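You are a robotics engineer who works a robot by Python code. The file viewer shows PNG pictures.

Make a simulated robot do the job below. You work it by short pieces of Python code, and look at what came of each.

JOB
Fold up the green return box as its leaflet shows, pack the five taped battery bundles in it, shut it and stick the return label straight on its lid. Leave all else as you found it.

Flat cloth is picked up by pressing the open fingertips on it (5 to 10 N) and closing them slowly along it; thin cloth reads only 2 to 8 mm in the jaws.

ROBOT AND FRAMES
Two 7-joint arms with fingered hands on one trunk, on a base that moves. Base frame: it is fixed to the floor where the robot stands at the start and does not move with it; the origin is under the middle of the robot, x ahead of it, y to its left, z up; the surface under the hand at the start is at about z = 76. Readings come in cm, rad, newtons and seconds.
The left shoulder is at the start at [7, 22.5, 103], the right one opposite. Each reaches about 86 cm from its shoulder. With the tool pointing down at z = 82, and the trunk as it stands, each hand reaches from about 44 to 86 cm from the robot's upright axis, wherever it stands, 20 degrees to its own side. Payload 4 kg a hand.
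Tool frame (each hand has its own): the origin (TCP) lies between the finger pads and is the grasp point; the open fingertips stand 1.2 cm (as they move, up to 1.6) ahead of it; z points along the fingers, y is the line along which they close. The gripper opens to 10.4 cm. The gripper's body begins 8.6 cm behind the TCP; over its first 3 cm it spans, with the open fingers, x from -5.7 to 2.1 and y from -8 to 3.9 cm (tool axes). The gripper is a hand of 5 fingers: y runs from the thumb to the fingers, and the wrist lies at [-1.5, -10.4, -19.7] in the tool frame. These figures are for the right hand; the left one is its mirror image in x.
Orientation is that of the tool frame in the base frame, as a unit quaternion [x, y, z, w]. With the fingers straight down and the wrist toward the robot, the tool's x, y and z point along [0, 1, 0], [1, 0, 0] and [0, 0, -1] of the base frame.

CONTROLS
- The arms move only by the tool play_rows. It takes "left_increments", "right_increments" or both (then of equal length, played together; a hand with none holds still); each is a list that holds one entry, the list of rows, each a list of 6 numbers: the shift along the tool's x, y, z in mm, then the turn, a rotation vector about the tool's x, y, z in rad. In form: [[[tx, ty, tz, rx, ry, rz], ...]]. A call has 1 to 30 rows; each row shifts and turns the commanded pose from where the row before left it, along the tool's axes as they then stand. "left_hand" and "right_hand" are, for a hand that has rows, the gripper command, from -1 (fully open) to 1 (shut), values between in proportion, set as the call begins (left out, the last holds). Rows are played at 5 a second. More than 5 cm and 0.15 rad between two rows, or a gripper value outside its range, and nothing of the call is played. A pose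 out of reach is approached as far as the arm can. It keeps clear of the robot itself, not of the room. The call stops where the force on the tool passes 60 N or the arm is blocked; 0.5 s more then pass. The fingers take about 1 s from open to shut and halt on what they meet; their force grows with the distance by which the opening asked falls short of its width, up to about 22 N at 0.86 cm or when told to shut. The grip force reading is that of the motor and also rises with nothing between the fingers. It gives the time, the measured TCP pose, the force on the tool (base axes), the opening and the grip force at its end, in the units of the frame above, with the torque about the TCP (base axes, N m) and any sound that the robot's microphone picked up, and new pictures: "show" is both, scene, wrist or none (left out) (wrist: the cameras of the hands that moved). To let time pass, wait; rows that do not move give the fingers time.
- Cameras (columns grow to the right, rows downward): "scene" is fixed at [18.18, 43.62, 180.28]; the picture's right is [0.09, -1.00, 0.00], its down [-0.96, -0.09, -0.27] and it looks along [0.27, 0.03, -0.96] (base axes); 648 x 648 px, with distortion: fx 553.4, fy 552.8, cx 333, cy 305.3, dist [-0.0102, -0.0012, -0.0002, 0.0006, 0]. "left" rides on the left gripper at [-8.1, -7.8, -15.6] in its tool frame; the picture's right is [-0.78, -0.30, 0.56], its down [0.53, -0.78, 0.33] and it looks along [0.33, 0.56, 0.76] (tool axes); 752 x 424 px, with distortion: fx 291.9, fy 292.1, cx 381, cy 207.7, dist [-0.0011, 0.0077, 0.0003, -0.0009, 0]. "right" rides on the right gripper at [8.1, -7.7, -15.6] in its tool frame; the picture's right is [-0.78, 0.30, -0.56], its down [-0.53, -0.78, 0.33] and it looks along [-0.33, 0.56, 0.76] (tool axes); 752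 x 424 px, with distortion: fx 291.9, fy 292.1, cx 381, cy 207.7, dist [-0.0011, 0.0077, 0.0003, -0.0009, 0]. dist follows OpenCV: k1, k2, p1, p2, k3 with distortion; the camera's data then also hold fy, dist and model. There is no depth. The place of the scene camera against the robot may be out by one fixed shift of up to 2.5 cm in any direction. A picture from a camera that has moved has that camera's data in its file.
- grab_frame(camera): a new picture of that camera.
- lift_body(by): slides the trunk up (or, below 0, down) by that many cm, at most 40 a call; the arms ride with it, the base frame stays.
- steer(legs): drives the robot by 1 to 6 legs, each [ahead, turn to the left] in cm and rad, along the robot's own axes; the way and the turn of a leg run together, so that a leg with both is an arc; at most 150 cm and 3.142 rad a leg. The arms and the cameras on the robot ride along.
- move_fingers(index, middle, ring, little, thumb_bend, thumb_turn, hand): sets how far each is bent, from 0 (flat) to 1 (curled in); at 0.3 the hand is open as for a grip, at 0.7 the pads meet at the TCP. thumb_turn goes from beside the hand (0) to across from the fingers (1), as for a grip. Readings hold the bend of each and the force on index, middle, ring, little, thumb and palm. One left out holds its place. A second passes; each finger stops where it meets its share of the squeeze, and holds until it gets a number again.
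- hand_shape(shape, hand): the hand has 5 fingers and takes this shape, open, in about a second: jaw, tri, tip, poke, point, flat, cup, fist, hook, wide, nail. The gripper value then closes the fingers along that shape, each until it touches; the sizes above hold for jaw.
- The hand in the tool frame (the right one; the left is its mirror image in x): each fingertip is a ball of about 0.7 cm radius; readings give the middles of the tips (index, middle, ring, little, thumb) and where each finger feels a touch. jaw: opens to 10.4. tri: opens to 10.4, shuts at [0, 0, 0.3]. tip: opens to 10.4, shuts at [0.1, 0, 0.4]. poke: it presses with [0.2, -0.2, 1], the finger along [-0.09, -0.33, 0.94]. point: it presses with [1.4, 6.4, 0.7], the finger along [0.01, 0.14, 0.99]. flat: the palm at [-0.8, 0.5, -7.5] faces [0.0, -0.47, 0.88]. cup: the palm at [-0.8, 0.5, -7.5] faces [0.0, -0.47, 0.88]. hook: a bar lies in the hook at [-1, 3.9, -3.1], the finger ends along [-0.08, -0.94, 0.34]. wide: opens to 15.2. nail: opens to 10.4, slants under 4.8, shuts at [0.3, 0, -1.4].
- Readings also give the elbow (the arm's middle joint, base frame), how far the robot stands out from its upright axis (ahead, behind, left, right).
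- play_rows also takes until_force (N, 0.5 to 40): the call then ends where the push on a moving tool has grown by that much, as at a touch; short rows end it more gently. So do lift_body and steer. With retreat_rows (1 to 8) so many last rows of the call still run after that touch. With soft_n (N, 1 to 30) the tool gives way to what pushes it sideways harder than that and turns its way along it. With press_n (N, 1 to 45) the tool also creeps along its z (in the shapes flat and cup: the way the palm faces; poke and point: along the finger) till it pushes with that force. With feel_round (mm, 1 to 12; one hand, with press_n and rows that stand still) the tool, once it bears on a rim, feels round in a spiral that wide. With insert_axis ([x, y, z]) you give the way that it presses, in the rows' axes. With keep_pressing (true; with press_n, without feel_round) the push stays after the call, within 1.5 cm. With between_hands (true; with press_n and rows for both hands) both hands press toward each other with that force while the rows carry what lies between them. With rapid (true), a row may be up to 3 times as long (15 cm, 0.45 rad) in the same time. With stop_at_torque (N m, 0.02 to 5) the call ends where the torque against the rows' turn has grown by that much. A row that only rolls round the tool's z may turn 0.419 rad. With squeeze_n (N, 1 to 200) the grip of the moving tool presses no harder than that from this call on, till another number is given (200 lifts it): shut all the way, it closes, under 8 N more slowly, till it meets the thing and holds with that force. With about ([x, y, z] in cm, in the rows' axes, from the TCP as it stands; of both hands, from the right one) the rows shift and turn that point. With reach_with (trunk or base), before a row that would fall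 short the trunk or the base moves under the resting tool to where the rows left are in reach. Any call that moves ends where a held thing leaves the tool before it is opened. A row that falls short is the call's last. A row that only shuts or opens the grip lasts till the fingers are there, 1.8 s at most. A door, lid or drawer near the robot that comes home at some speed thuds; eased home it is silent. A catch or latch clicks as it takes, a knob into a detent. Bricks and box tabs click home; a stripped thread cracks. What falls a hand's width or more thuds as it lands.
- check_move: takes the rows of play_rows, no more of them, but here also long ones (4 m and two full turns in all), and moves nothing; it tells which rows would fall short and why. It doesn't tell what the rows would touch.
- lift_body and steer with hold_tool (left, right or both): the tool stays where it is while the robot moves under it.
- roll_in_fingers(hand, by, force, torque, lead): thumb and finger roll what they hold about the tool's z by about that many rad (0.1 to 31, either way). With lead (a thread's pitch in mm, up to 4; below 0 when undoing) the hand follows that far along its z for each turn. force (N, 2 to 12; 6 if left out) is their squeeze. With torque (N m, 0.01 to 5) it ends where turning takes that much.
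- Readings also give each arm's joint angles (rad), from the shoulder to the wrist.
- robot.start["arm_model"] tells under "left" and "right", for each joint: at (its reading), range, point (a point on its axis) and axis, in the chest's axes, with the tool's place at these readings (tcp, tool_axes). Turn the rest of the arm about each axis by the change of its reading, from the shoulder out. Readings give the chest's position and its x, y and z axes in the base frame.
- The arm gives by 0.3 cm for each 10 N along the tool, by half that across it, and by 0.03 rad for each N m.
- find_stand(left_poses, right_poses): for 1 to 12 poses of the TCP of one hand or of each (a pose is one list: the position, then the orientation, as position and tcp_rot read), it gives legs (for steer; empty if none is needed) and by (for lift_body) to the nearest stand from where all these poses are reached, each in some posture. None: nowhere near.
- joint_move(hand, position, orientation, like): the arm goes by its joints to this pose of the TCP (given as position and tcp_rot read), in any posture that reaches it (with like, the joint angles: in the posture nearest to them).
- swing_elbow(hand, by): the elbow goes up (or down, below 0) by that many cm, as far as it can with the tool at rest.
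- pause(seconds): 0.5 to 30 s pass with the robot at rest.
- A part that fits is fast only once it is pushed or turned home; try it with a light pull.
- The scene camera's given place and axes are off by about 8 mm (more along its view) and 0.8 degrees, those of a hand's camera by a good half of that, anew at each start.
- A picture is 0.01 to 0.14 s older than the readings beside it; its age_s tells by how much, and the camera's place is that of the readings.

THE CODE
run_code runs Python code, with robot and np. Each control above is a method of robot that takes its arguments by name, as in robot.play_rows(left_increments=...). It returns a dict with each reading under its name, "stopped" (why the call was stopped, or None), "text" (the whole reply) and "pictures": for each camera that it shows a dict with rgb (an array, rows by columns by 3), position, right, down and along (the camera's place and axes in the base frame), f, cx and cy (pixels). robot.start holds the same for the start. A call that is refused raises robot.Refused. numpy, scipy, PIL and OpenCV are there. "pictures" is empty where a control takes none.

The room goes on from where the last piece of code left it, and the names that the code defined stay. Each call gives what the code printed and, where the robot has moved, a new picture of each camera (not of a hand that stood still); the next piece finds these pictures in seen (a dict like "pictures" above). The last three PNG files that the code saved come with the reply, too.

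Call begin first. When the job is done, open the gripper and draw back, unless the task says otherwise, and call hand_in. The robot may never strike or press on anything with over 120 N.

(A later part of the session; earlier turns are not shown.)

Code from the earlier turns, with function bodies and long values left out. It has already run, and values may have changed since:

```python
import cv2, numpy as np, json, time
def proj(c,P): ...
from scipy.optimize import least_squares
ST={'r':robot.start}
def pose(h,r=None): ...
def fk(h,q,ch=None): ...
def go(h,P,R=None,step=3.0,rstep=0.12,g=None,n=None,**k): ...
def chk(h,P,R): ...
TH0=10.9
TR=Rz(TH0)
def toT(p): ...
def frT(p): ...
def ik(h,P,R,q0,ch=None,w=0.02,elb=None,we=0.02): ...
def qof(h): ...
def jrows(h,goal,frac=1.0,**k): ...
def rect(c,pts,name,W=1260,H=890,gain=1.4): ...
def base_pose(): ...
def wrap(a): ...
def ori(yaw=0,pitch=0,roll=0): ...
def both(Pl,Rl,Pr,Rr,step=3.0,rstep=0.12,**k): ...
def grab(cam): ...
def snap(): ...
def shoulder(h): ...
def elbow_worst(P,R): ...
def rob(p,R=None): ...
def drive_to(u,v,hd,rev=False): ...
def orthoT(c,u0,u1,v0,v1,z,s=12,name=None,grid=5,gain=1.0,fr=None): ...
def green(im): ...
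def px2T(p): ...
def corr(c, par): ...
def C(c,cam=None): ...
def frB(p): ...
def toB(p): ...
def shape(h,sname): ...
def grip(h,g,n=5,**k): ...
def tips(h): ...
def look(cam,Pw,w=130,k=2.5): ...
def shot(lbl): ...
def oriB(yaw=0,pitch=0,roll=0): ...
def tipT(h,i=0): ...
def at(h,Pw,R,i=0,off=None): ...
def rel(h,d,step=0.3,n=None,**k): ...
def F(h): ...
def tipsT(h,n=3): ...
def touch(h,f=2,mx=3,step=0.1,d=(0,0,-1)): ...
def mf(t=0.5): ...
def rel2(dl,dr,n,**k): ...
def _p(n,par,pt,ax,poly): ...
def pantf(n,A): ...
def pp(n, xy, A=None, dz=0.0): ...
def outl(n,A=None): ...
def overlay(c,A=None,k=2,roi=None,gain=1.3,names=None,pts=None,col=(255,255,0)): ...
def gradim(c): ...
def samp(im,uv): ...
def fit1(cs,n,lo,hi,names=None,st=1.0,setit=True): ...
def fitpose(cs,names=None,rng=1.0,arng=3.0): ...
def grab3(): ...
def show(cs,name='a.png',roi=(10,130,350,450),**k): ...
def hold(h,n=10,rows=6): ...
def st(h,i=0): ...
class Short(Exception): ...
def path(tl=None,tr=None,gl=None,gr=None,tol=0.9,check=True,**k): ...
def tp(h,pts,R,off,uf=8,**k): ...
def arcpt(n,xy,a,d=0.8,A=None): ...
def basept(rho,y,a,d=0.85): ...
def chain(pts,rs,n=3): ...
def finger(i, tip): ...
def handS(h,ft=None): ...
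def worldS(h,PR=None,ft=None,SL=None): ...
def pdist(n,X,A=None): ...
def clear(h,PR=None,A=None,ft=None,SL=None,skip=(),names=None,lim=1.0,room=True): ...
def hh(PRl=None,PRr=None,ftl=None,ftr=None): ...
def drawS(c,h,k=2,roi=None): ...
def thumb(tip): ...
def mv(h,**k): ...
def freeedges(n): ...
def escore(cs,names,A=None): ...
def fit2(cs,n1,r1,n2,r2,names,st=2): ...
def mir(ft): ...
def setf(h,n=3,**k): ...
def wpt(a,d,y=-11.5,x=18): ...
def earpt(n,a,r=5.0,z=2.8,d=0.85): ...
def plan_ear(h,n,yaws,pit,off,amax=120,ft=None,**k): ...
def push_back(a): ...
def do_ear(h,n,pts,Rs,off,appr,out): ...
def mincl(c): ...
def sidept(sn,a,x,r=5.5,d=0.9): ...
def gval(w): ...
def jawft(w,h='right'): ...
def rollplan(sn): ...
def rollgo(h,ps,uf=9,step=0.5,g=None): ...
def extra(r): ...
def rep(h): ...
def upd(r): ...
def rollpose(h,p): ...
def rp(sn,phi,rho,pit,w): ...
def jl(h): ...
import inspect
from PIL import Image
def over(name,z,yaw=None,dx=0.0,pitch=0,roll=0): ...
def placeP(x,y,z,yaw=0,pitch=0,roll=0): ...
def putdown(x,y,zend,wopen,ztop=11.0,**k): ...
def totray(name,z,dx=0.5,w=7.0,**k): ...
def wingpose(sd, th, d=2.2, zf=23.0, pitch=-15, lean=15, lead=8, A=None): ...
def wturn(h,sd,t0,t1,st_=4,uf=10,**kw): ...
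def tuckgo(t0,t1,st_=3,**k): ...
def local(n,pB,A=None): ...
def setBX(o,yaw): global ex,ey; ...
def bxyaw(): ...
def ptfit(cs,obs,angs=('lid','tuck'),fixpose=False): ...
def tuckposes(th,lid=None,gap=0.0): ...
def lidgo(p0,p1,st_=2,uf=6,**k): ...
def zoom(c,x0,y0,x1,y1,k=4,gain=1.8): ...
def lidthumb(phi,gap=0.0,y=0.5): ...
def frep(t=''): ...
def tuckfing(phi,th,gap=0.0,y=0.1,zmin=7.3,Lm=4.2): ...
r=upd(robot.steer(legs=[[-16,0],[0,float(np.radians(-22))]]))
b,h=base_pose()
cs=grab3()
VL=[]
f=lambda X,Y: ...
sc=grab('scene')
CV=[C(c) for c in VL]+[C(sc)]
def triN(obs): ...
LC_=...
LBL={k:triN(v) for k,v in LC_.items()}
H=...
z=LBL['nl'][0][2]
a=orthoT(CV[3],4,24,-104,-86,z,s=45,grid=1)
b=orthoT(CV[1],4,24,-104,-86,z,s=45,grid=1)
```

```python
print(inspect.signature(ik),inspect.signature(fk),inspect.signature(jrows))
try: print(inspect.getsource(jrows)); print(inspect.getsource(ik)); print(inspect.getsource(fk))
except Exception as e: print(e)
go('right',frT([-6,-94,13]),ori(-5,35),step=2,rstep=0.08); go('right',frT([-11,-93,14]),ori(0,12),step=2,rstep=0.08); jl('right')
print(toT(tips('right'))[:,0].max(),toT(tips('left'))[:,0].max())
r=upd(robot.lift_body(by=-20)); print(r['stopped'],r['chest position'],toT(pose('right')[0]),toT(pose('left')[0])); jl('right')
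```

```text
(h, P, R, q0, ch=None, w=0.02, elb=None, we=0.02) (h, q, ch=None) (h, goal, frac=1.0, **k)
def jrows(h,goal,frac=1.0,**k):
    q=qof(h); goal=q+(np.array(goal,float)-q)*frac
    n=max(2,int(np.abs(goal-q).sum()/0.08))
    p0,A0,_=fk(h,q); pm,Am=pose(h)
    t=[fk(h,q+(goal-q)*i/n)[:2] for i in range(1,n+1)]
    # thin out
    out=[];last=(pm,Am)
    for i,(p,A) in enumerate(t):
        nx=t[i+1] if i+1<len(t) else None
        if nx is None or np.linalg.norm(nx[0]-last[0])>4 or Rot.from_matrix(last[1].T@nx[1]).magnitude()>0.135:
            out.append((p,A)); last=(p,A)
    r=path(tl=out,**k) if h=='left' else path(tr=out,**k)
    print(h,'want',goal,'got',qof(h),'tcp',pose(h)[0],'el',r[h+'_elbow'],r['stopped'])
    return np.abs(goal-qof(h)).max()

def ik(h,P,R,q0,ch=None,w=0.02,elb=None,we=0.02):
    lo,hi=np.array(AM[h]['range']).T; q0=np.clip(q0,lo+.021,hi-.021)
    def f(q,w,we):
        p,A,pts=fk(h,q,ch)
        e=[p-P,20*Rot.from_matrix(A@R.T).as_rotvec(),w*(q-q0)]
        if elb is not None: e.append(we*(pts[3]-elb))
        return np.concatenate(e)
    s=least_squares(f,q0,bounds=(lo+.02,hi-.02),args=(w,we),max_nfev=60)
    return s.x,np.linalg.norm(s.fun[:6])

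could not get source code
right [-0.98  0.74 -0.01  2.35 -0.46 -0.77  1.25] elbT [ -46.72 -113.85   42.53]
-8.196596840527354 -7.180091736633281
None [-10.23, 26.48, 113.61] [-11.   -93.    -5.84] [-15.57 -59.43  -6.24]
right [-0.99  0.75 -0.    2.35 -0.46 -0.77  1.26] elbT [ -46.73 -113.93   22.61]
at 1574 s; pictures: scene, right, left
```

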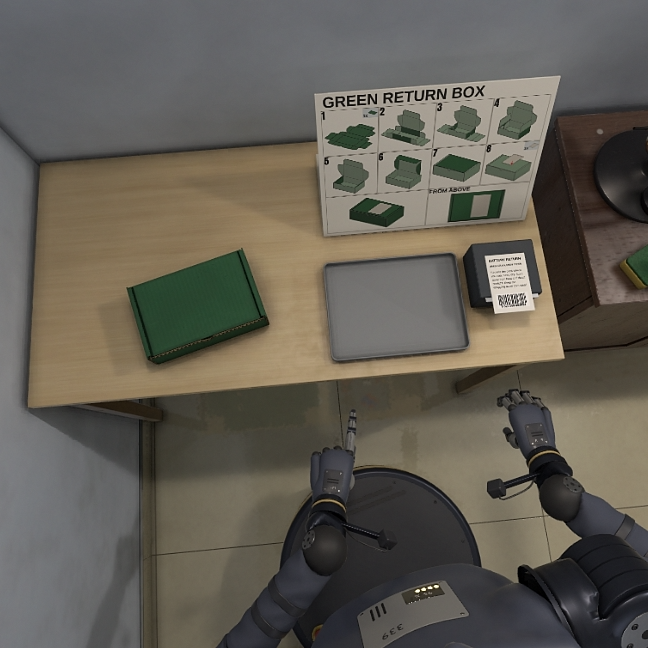

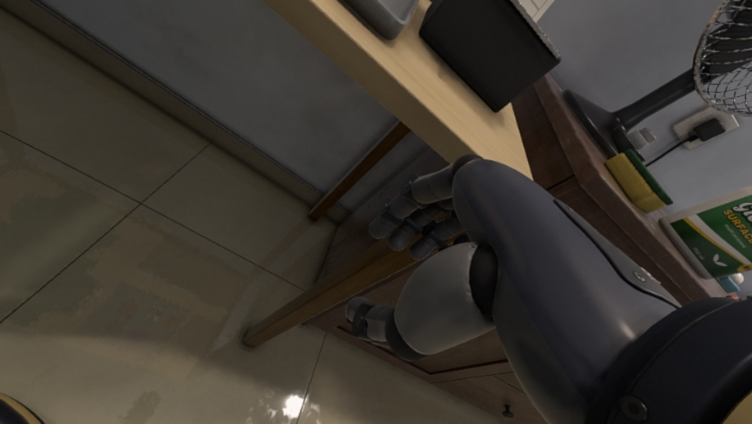

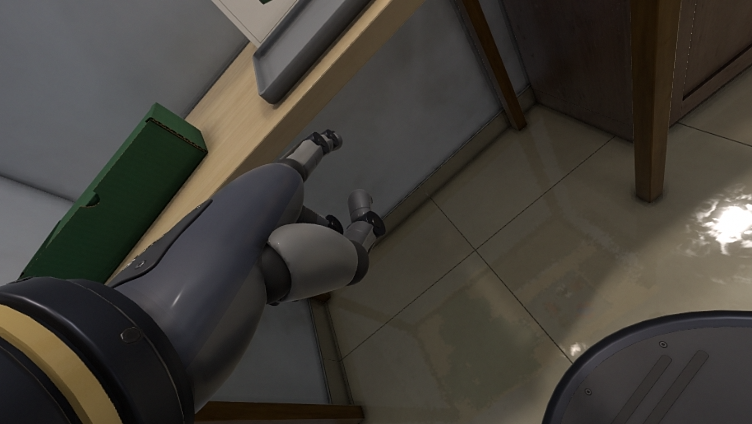

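```python
Rg=ori(-1,90)
for P_ in ([-2,-94.1,7.6],[8.1,-94.1,7.6]):
    for q0 in ([-0.3,0.2,0,1.6,0,0.8,0],[-0.3,0.4,0,1.6,0.6,0.8,-0.6],[-0.3,0.3,0,1.6,-2.6,-0.8,2.6]):
        q,e=ik('right',frT(P_),Rg,np.array(q0)); print(P_,q,round(e,3),toT(fk('right',q)[2][3]))
qg,_=ik('right',frT([-5,-94.1,7.6]),Rg,np.array([-0.3,0.2,0,1.6,0,0.8,0])); q=qof('right')
for s in np.linspace(0,1,9):
    p,A,pts=fk('right',q+(qg-q)*s); print(round(s,2),toT(p),toT(pts[3]),np.round(q+(qg-q)*s,2))
```

```text
[-2, -94.1, 7.6] [-0.62  0.05  0.28  1.8   0.19  1.    0.02] 0.0 [-50.13 -93.78   9.68]
[-2, -94.1, 7.6] [-0.67  0.38 -0.    1.8   0.64  1.14 -0.35] 0.0 [ -47.57 -103.54   12.28]
[-2, -94.1, 7.6] [-0.67  0.33  0.04  1.8  -2.56 -1.11  2.84] 0.0 [ -48.2  -102.23   11.85]
[8.1, -94.1, 7.6] [-0.34  0.12  0.27  1.64  0.19  0.88  0.02] 0.0 [-41.36 -93.95   6.12]
[8.1, -94.1, 7.6] [-0.38  0.41 -0.01  1.64  0.67  1.01 -0.33] 0.0 [ -39.56 -102.45    8.71]
[8.1, -94.1, 7.6] [-0.38  0.37  0.02  1.64 -2.52 -0.99  2.84] 0.0 [ -39.92 -101.55    8.34]
0.0 [-11.06 -93.    -5.88] [ -46.76 -113.89   22.59] [-0.99  0.75 -0.    2.35 -0.46 -0.77  1.26]
0.12 [ -9.81 -90.63  -6.45] [ -48.24 -111.98   20.83] [-0.95  0.66  0.03  2.28 -0.38 -0.54  1.11]
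0.25 [ -8.29 -88.61  -6.06] [ -49.5  -109.85   19.11] [-0.91  0.57  0.07  2.22 -0.29 -0.31  0.95]
0.38 [ -6.62 -87.19  -4.75] [ -50.53 -107.53   17.45] [-0.88  0.48  0.1   2.16 -0.21 -0.09  0.8 ]
0.5 [ -4.99 -86.63  -2.68] [ -51.34 -105.03   15.89] [-0.84  0.39  0.14  2.09 -0.13  0.14  0.64]
0.62 [ -3.69 -87.09  -0.07] [ -51.93 -102.37   14.45] [-0.81  0.3   0.17  2.03 -0.05  0.37  0.49]
0.75 [ -3.05 -88.61   2.75] [-52.3  -99.58  13.17] [-0.77  0.21  0.2   1.96  0.03  0.6   0.33]
0.88 [ -3.4  -91.05   5.43] [-52.46 -96.68  12.06] [-0.74  0.12  0.24  1.9   0.11  0.82  0.18]
1.0 [ -5.  -94.1   7.6] [-52.43 -93.69  11.16] [-0.7   0.03  0.27  1.83  0.19  1.05  0.02]
at 1574 s; pictures: none, as the robot has not moved
```

```python
qg,_=ik('right',frT([-12,-94.1,7.6]),Rg,np.array([-0.5,0.2,0,1.7,0,0.9,0])); q=qof('right')
um=max(toT(fk('right',q+(qg-q)*s)[0])[0] for s in np.linspace(0,1,12)); print(qg,um)
assert um<-6.5
jrows('right',qg); jl('right')
go('right',frT([-3,-94.1,7.6]),Rg,step=2); jl('right')
shape('right','tri'); grip('right',gval(2.6),n=6); print(tipsT('right')); print(toT(tips('right')))
```

```text
[-0.88  0.01  0.24  1.87  0.21  1.2   0.01] -8.138469597027274
right want [-0.88  0.01  0.24  1.87  0.21  1.2   0.01] got [-0.92  0.2   0.08  1.87  0.43  1.27 -0.21] tcp [27.8   6.63 83.51] el [-13.61, -7.22, 92.08] None
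right [-0.92  0.2   0.08  1.87  0.43  1.27 -0.21] elbT [-55.35 -99.78  16.08]
right [-0.69  0.27  0.09  1.81  0.49  1.1  -0.23] elbT [ -49.29 -100.53   11.71]
[[ 0.91  1.97  0.41]
 [-0.88  1.99  0.42]
 [-2.47 -0.71 -5.56]
 [-3.63 -0.83 -6.16]
 [-0.02 -2.02  0.23]]
[[ -2.39 -93.28   9.58]
 [ -2.4  -95.07   9.6 ]
 [ -8.4  -96.58   6.89]
 [ -9.02 -97.74   6.77]
 [ -2.58 -94.21   5.59]]
at 1586 s; pictures: scene, right
```

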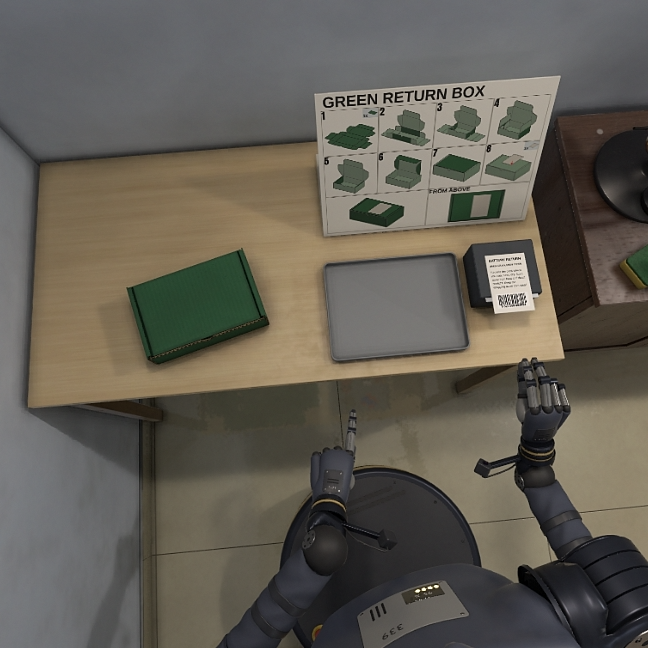

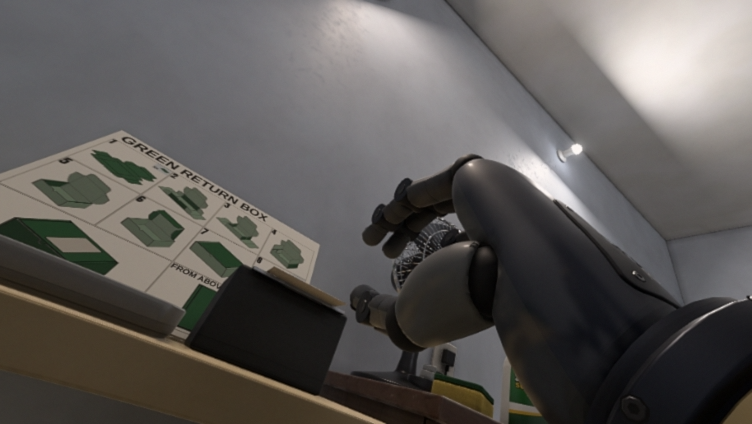

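```python
print(clear('right',(frT([7.8,-94.2,7.55]),Rg),ft=tipsT('right'),lim=3))
go('right',frT([4.5,-94.2,7.55]),Rg,step=1.2,until_force=4)
go('right',frT([7.75,-94.2,7.55]),Rg,step=0.4,until_force=2.5)
print(toT(tips('right')),F('right'))
c=grab('right'); Image.fromarray(zoom(c,220,150,480,380,k=5,gain=1.6)).save('a.png')
s_=grab('scene'); Image.fromarray(zoom(s_,450,230,580,400,k=6,gain=1.1)).save('b.png')
print([np.round(proj(C(c),frT(LBL[k][0])),1) for k in ('nl','nr')])
```

```text
{'table': (2.7, 'thumb'), 'tray': (4.0, 'thumb'), 'disp': (0.1, 'indextip')}
[[  8.41 -93.21   9.42]
 [  8.39 -95.     9.44]
 [  2.38 -96.51   6.76]
 [  1.76 -97.66   6.64]
 [  8.2  -94.14   5.43]] [-0.5 -0.2  0.4]
[array([329.8, 232.7]), array([425.9, 290. ])]
at 1593 s; pictures: scene, right, a.png, b.png
```

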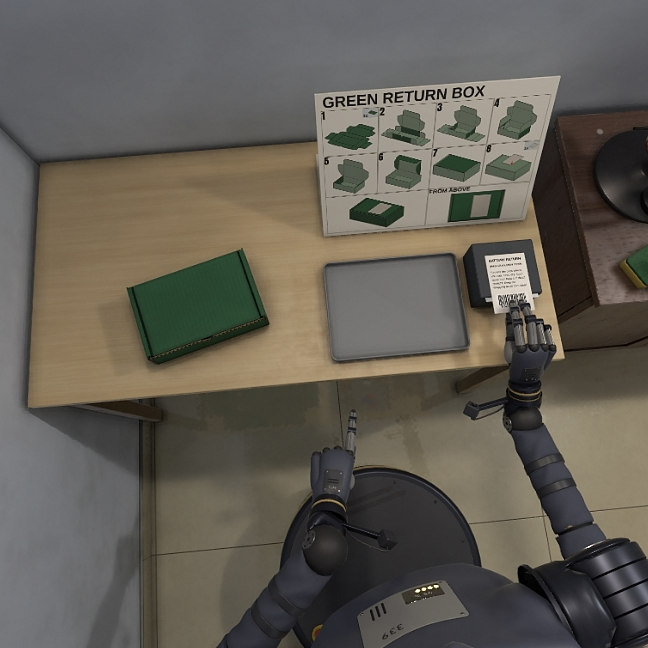

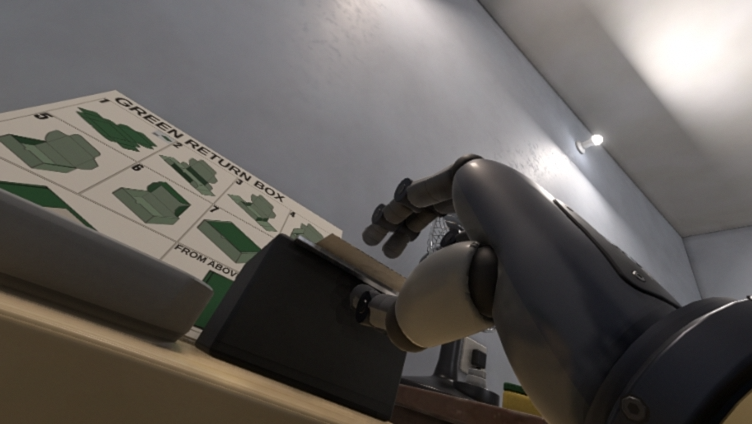

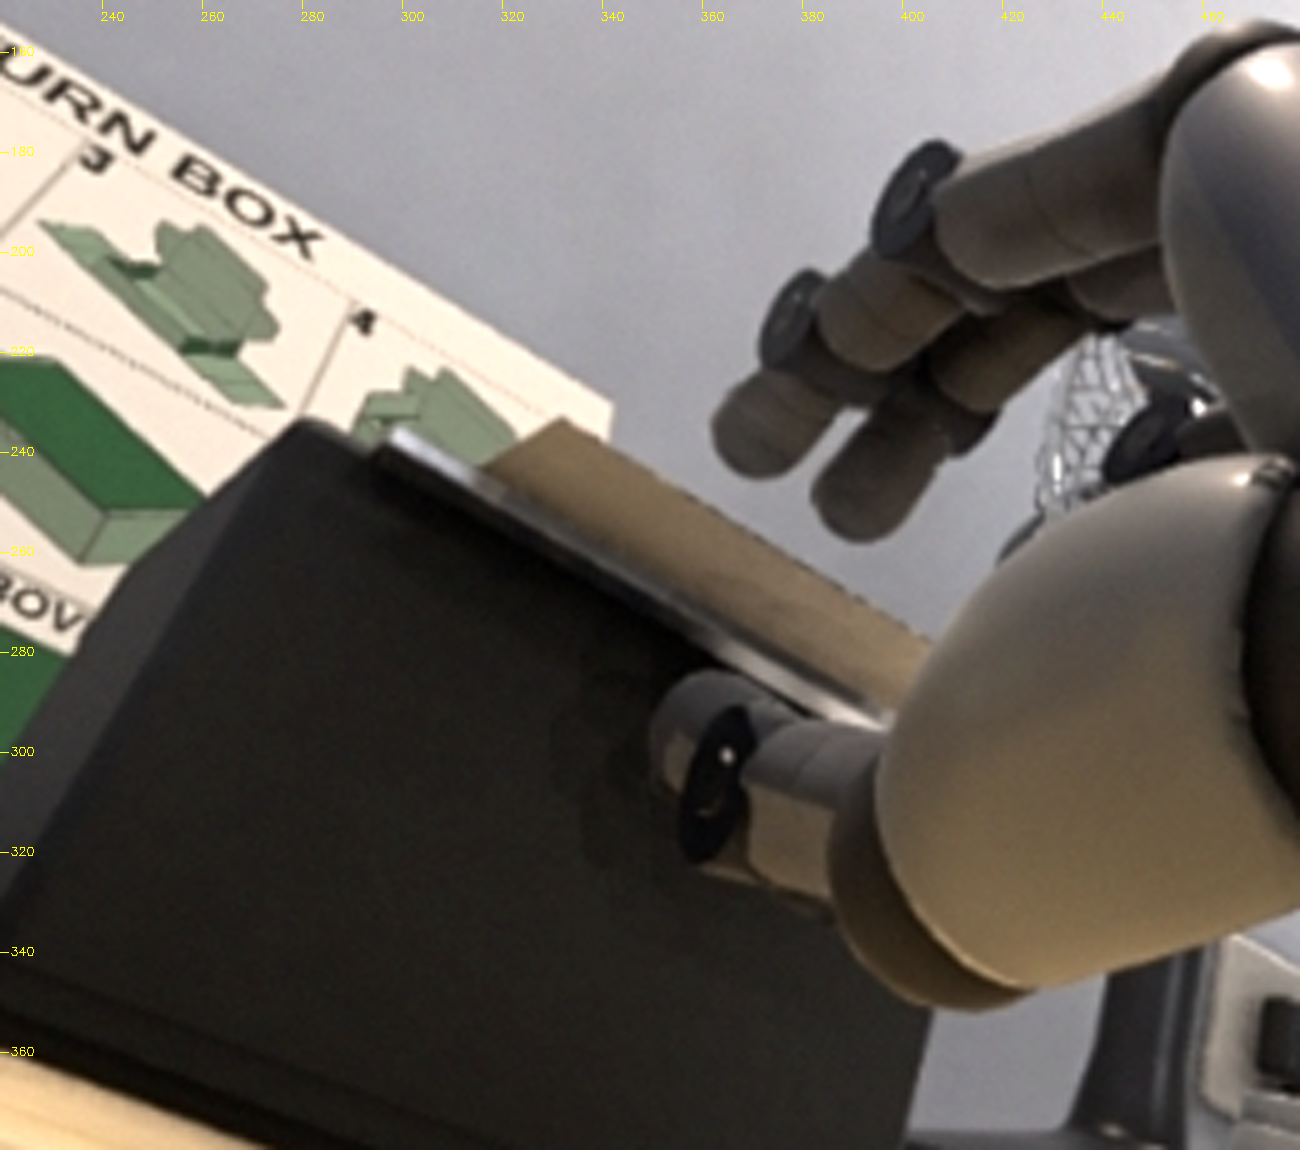

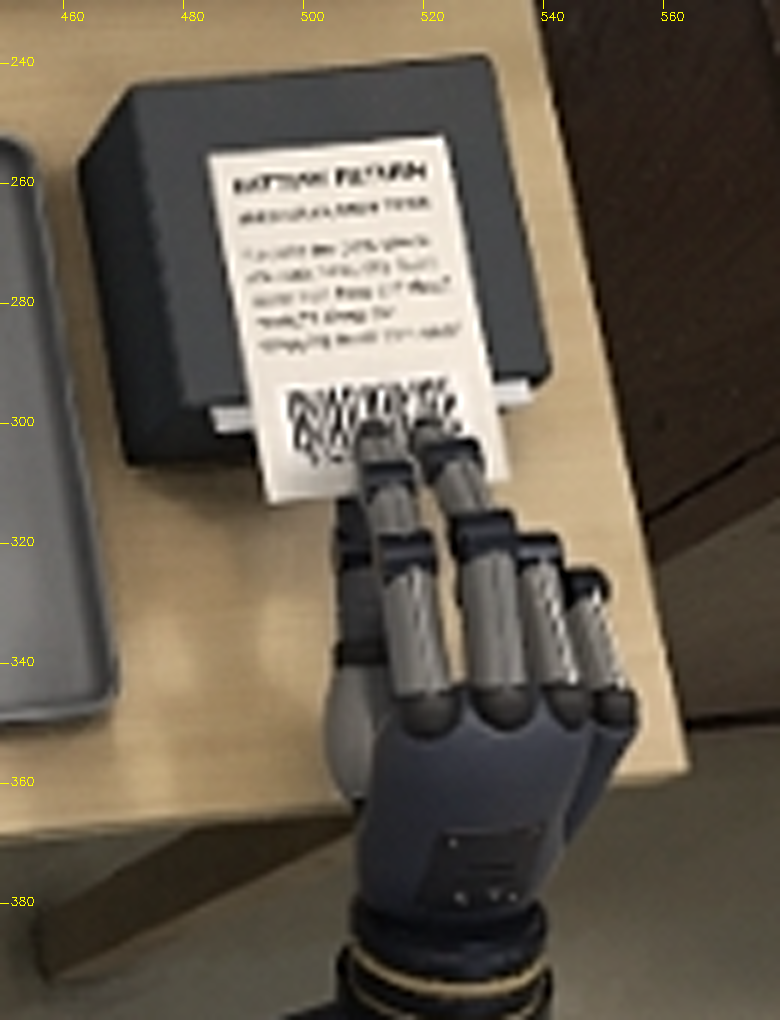

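```python
rel('right',[0,0,0.1],n=2)
r=grip('right',1,n=12,squeeze_n=7); rep('right'); print(toT(tips('right')), r.get('right_touch'))
c=grab('right'); Image.fromarray(zoom(c,220,150,480,380,k=5,gain=1.6)).save('a.png')
```

```text
w 0.0 ff [3.7, 3.3, 0.1, 0.0, 5.4, 0.0] F [0.7  0.78 1.5 ] mid [-21.92 -55.75   8.01] th [-21.87 -54.9    6.91] 
[[  8.41 -93.16   8.1 ]
 [  8.41 -94.88   8.01]
 [  1.38 -96.5    7.17]
 [  0.79 -97.68   6.94]
 [  8.24 -94.04   6.91]] [[0.98, -0.05, 0.37], [-0.79, -0.16, 0.39], None, None, [0.1, -0.12, 0.32]]
at 1597 s; pictures: scene, right, a.png
```

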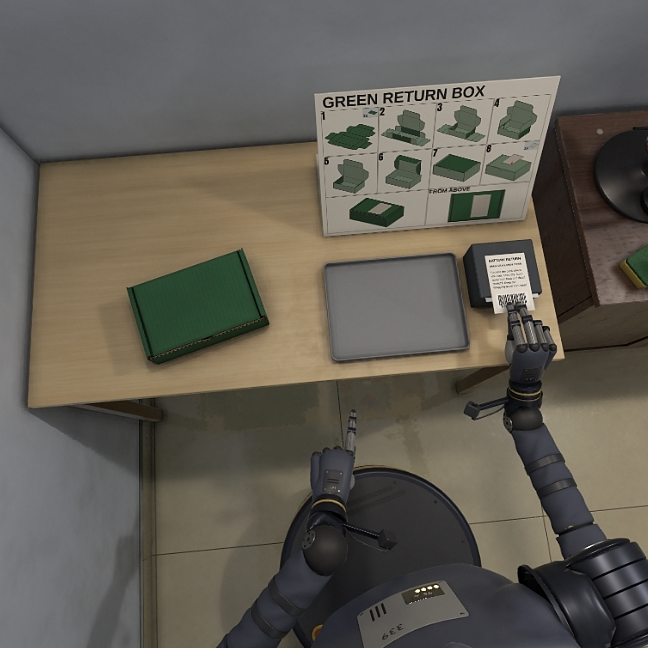

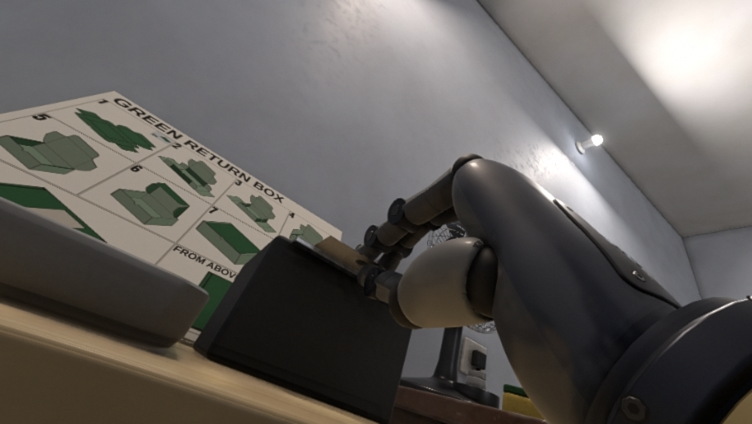

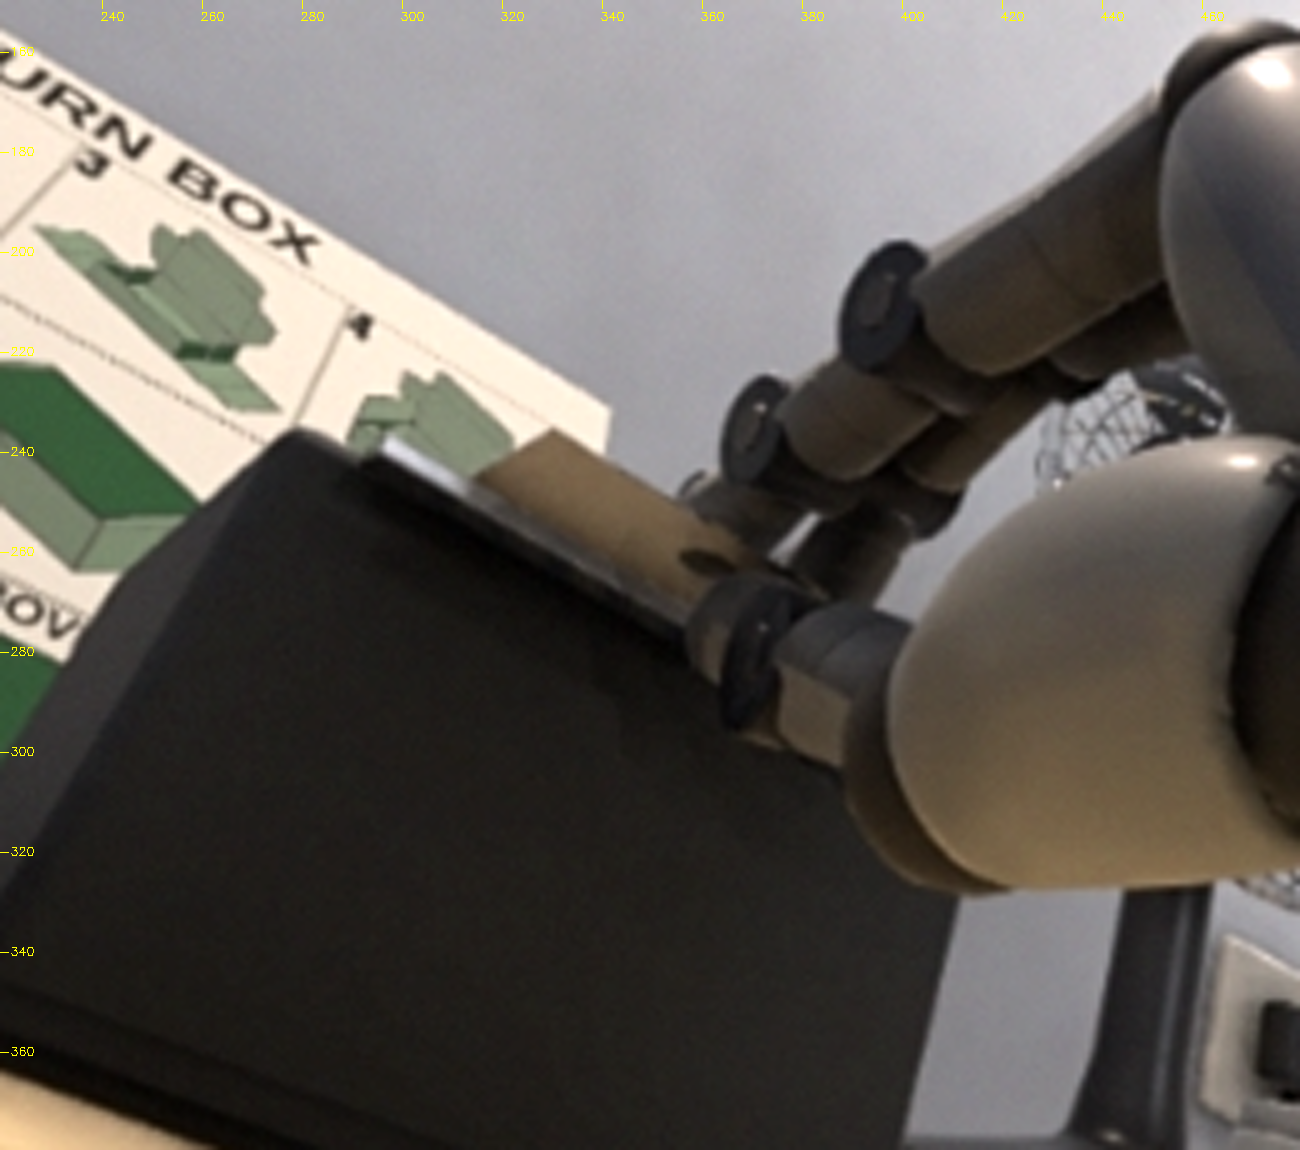

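```python
grip('right',1,n=3,squeeze_n=10)
def lrep(t=''):
    r=ST['r']; print(t,toT(pose('right')[0]),'F',np.round(TR.T@F('right'),1),'M',r['right_moment'],'ff',r['right_finger forces'],r['stopped'])
lrep('start')
for i in range(4):
    r=rel('right',TR@np.array([-0.3,0,0.12]),n=4,until_force=5); lrep(i)
    if r['stopped']: break
c=grab('right'); Image.fromarray(zoom(c,220,150,480,380,k=5,gain=1.6)).save('a.png')
s_=grab('scene'); Image.fromarray(zoom(s_,450,230,580,400,k=6,gain=1.1)).save('b.png')
```

```text
start [  7.84 -94.12   7.64] F [1.2 1.7 1.6] M [-0.04, -0.05, 0.03] ff [5.0, 5.2, 0.0, 0.0, 8.0, 0.0] None
0 [  7.81 -94.14   7.65] F [2.2 1.2 1.1] M [-0.01, -0.04, -0.01] ff [4.4, 4.6, 0.0, 0.0, 7.4, 0.1] stopped in row 4 (right hand): the force on the tool changed by as much as was asked; the commanded pose now lies on the row's line, as far along as the tool got
at 1599 s; pictures: scene, right, a.png, b.png
```

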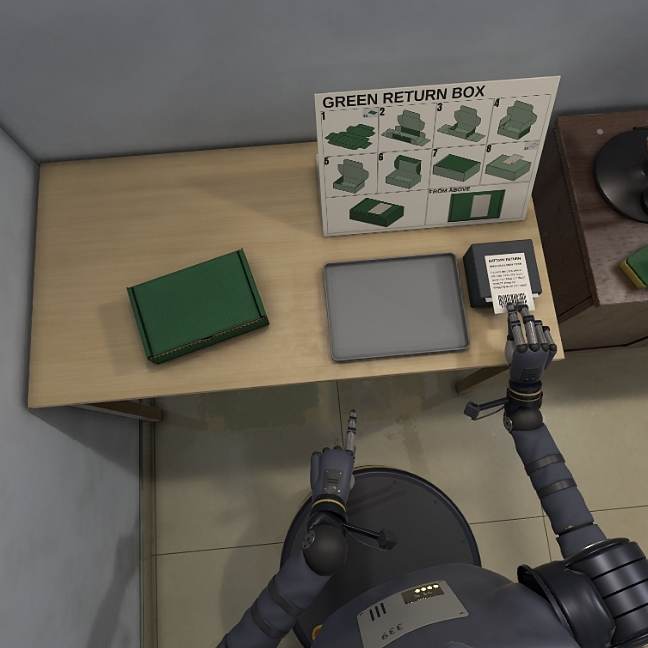

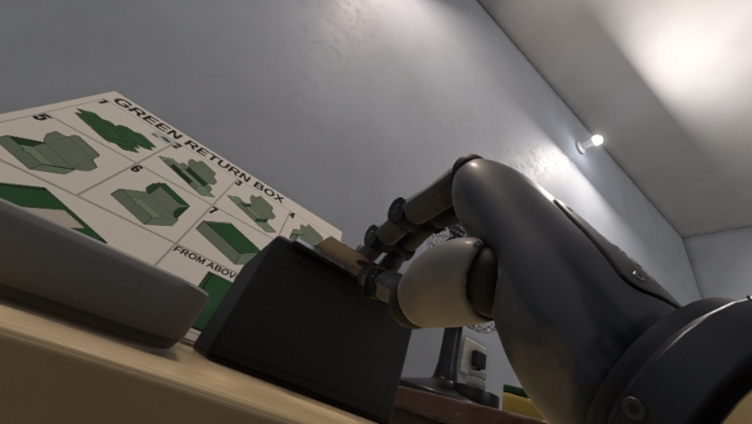

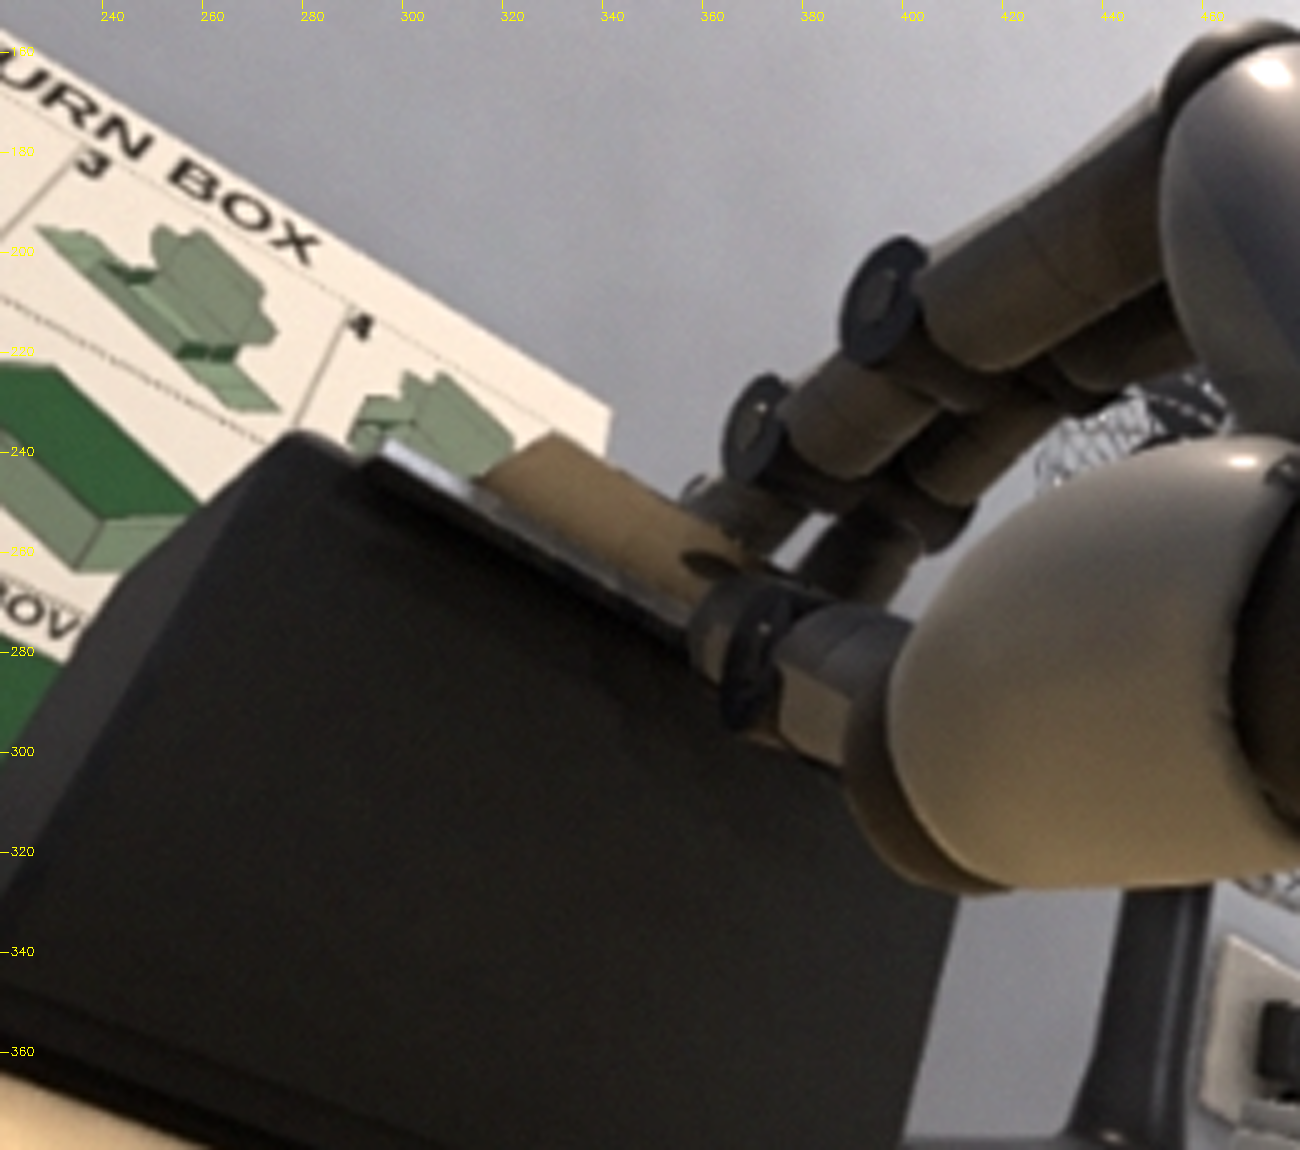

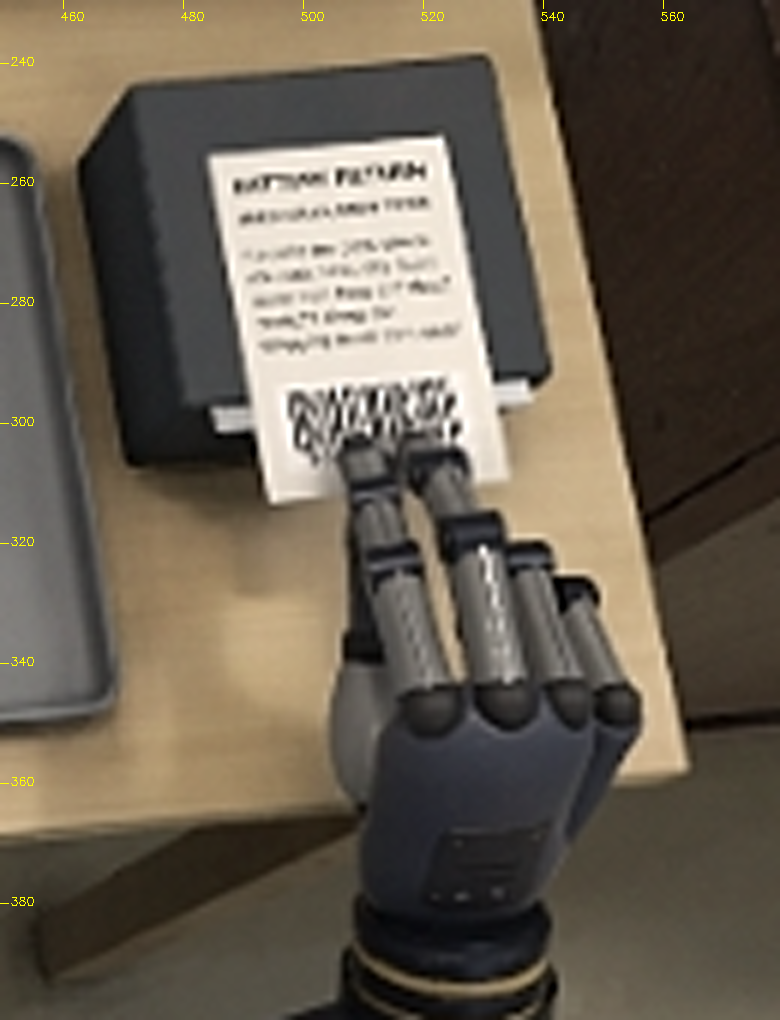

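```python
for i in range(4):
    r=rel('right',TR@np.array([0.02,0,0.25]),n=4,until_force=5); lrep(i)
    if r['stopped']: break
c=grab('right'); Image.fromarray(zoom(c,220,150,480,380,k=5,gain=1.6)).save('a.png')
s_=grab('scene'); Image.fromarray(zoom(s_,450,230,580,400,k=6,gain=1.1)).save('b.png')
```

```text
0 [  7.76 -94.2    7.74] F [ 0.2  0.8 -0.6] M [-0.01, -0.02, 0.02] ff [4.1, 4.5, 0.1, 0.0, 8.4, 0.0] None
1 [  7.67 -94.06   7.96] F [-0.6  0.3  0.4] M [-0.02, 0.02, 0.02] ff [4.2, 4.3, 0.0, 0.0, 8.5, 0.0] None
2 [  7.78 -94.07   8.13] F [1.3 0.5 0.6] M [-0.01, 0.02, -0.04] ff [4.0, 4.7, 0.1, 0.0, 8.8, 0.1] None
3 [  7.81 -94.07   8.48] F [ 0.1 -0.8  0.1] M [0.02, -0.05, -0.02] ff [4.0, 4.6, 0.0, 0.0, 8.7, 0.1] None
at 1604 s; pictures: scene, right, a.png, b.png
```

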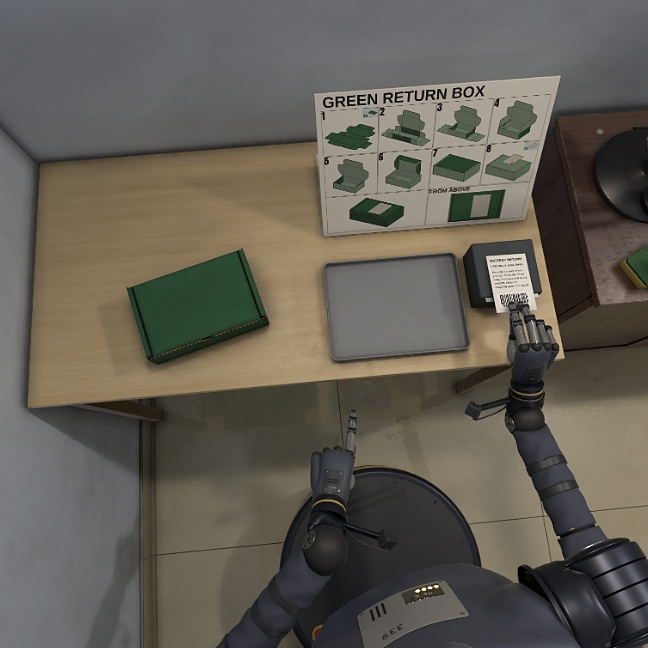

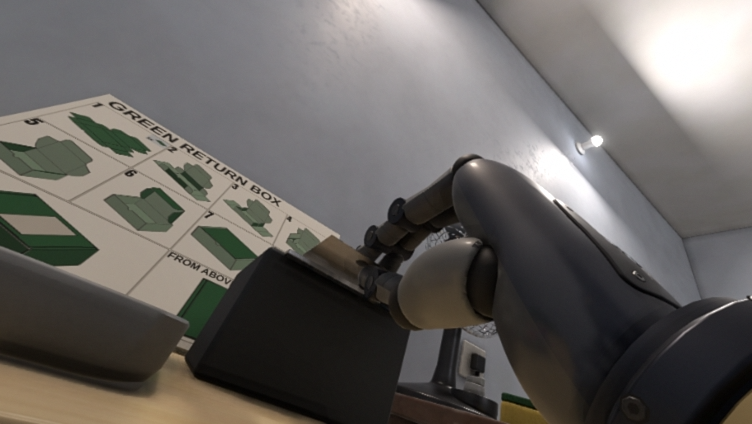

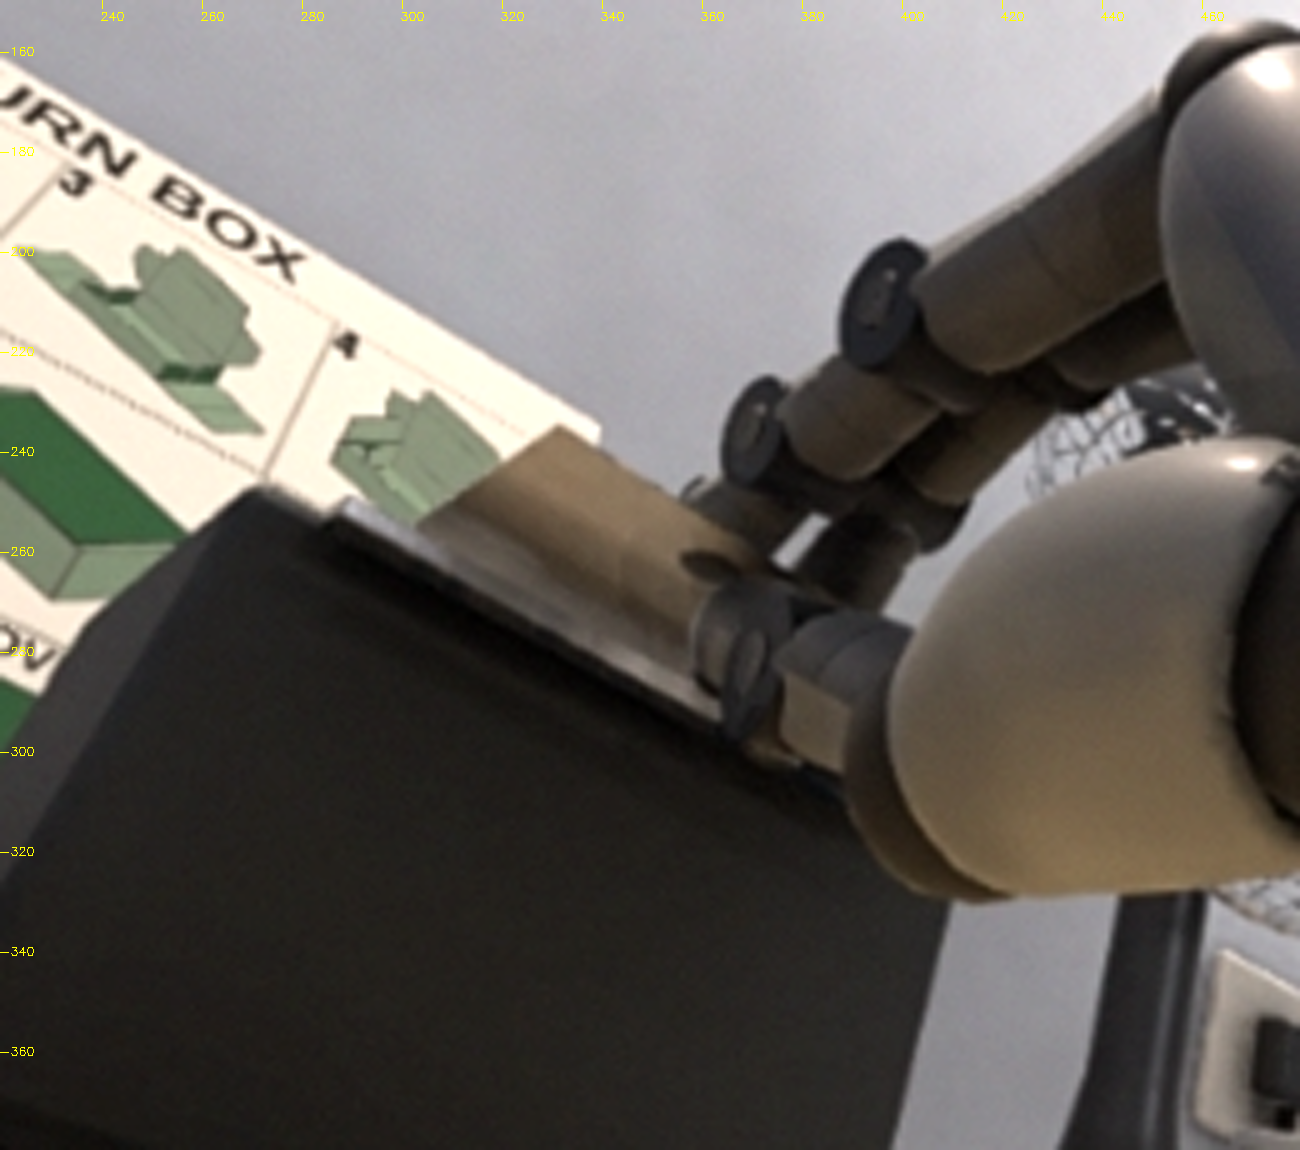

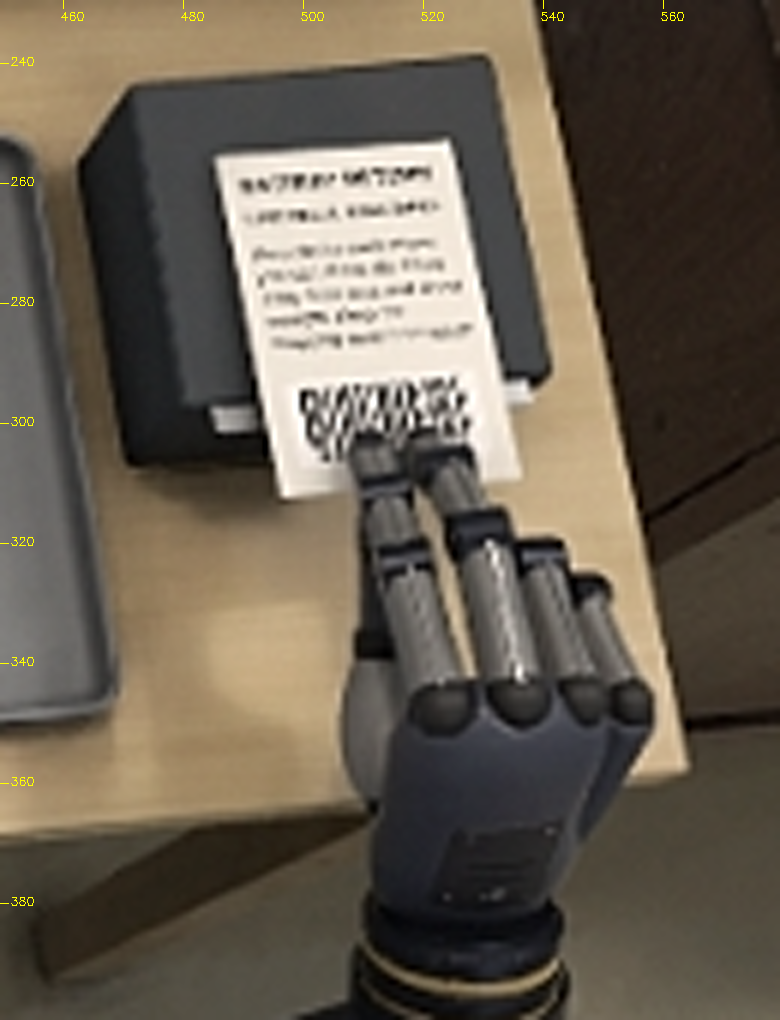

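```python
for i in range(3):
    r=rel('right',TR@np.array([0.0,0,1.0]),n=5,until_force=4); lrep(i)
    if r['stopped']: break
c=grab('right'); Image.fromarray(zoom(c,220,150,480,380,k=5,gain=1.6)).save('a.png')
s_=grab('scene'); Image.fromarray(zoom(s_,450,230,580,400,k=6,gain=1.1)).save('b.png')
```

```text
0 [  7.69 -94.04   9.62] F [-0.3  0.1 -0.4] M [-0.03, 0.03, -0.01] ff [4.3, 4.8, 0.1, 0.1, 9.1, 0.0] None
1 [  7.69 -94.12  10.4 ] F [-0.9 -0.2 -0.8] M [0.03, 0.0, -0.02] ff [4.3, 4.6, 0.0, 0.0, 8.9, 0.1] None
2 [  7.68 -94.05  11.5 ] F [-0.2  0.2  0.2] M [0.02, -0.02, 0.0] ff [4.4, 4.6, 0.0, 0.1, 9.0, 0.0] None
at 1608 s; pictures: scene, right, a.png, b.png
```

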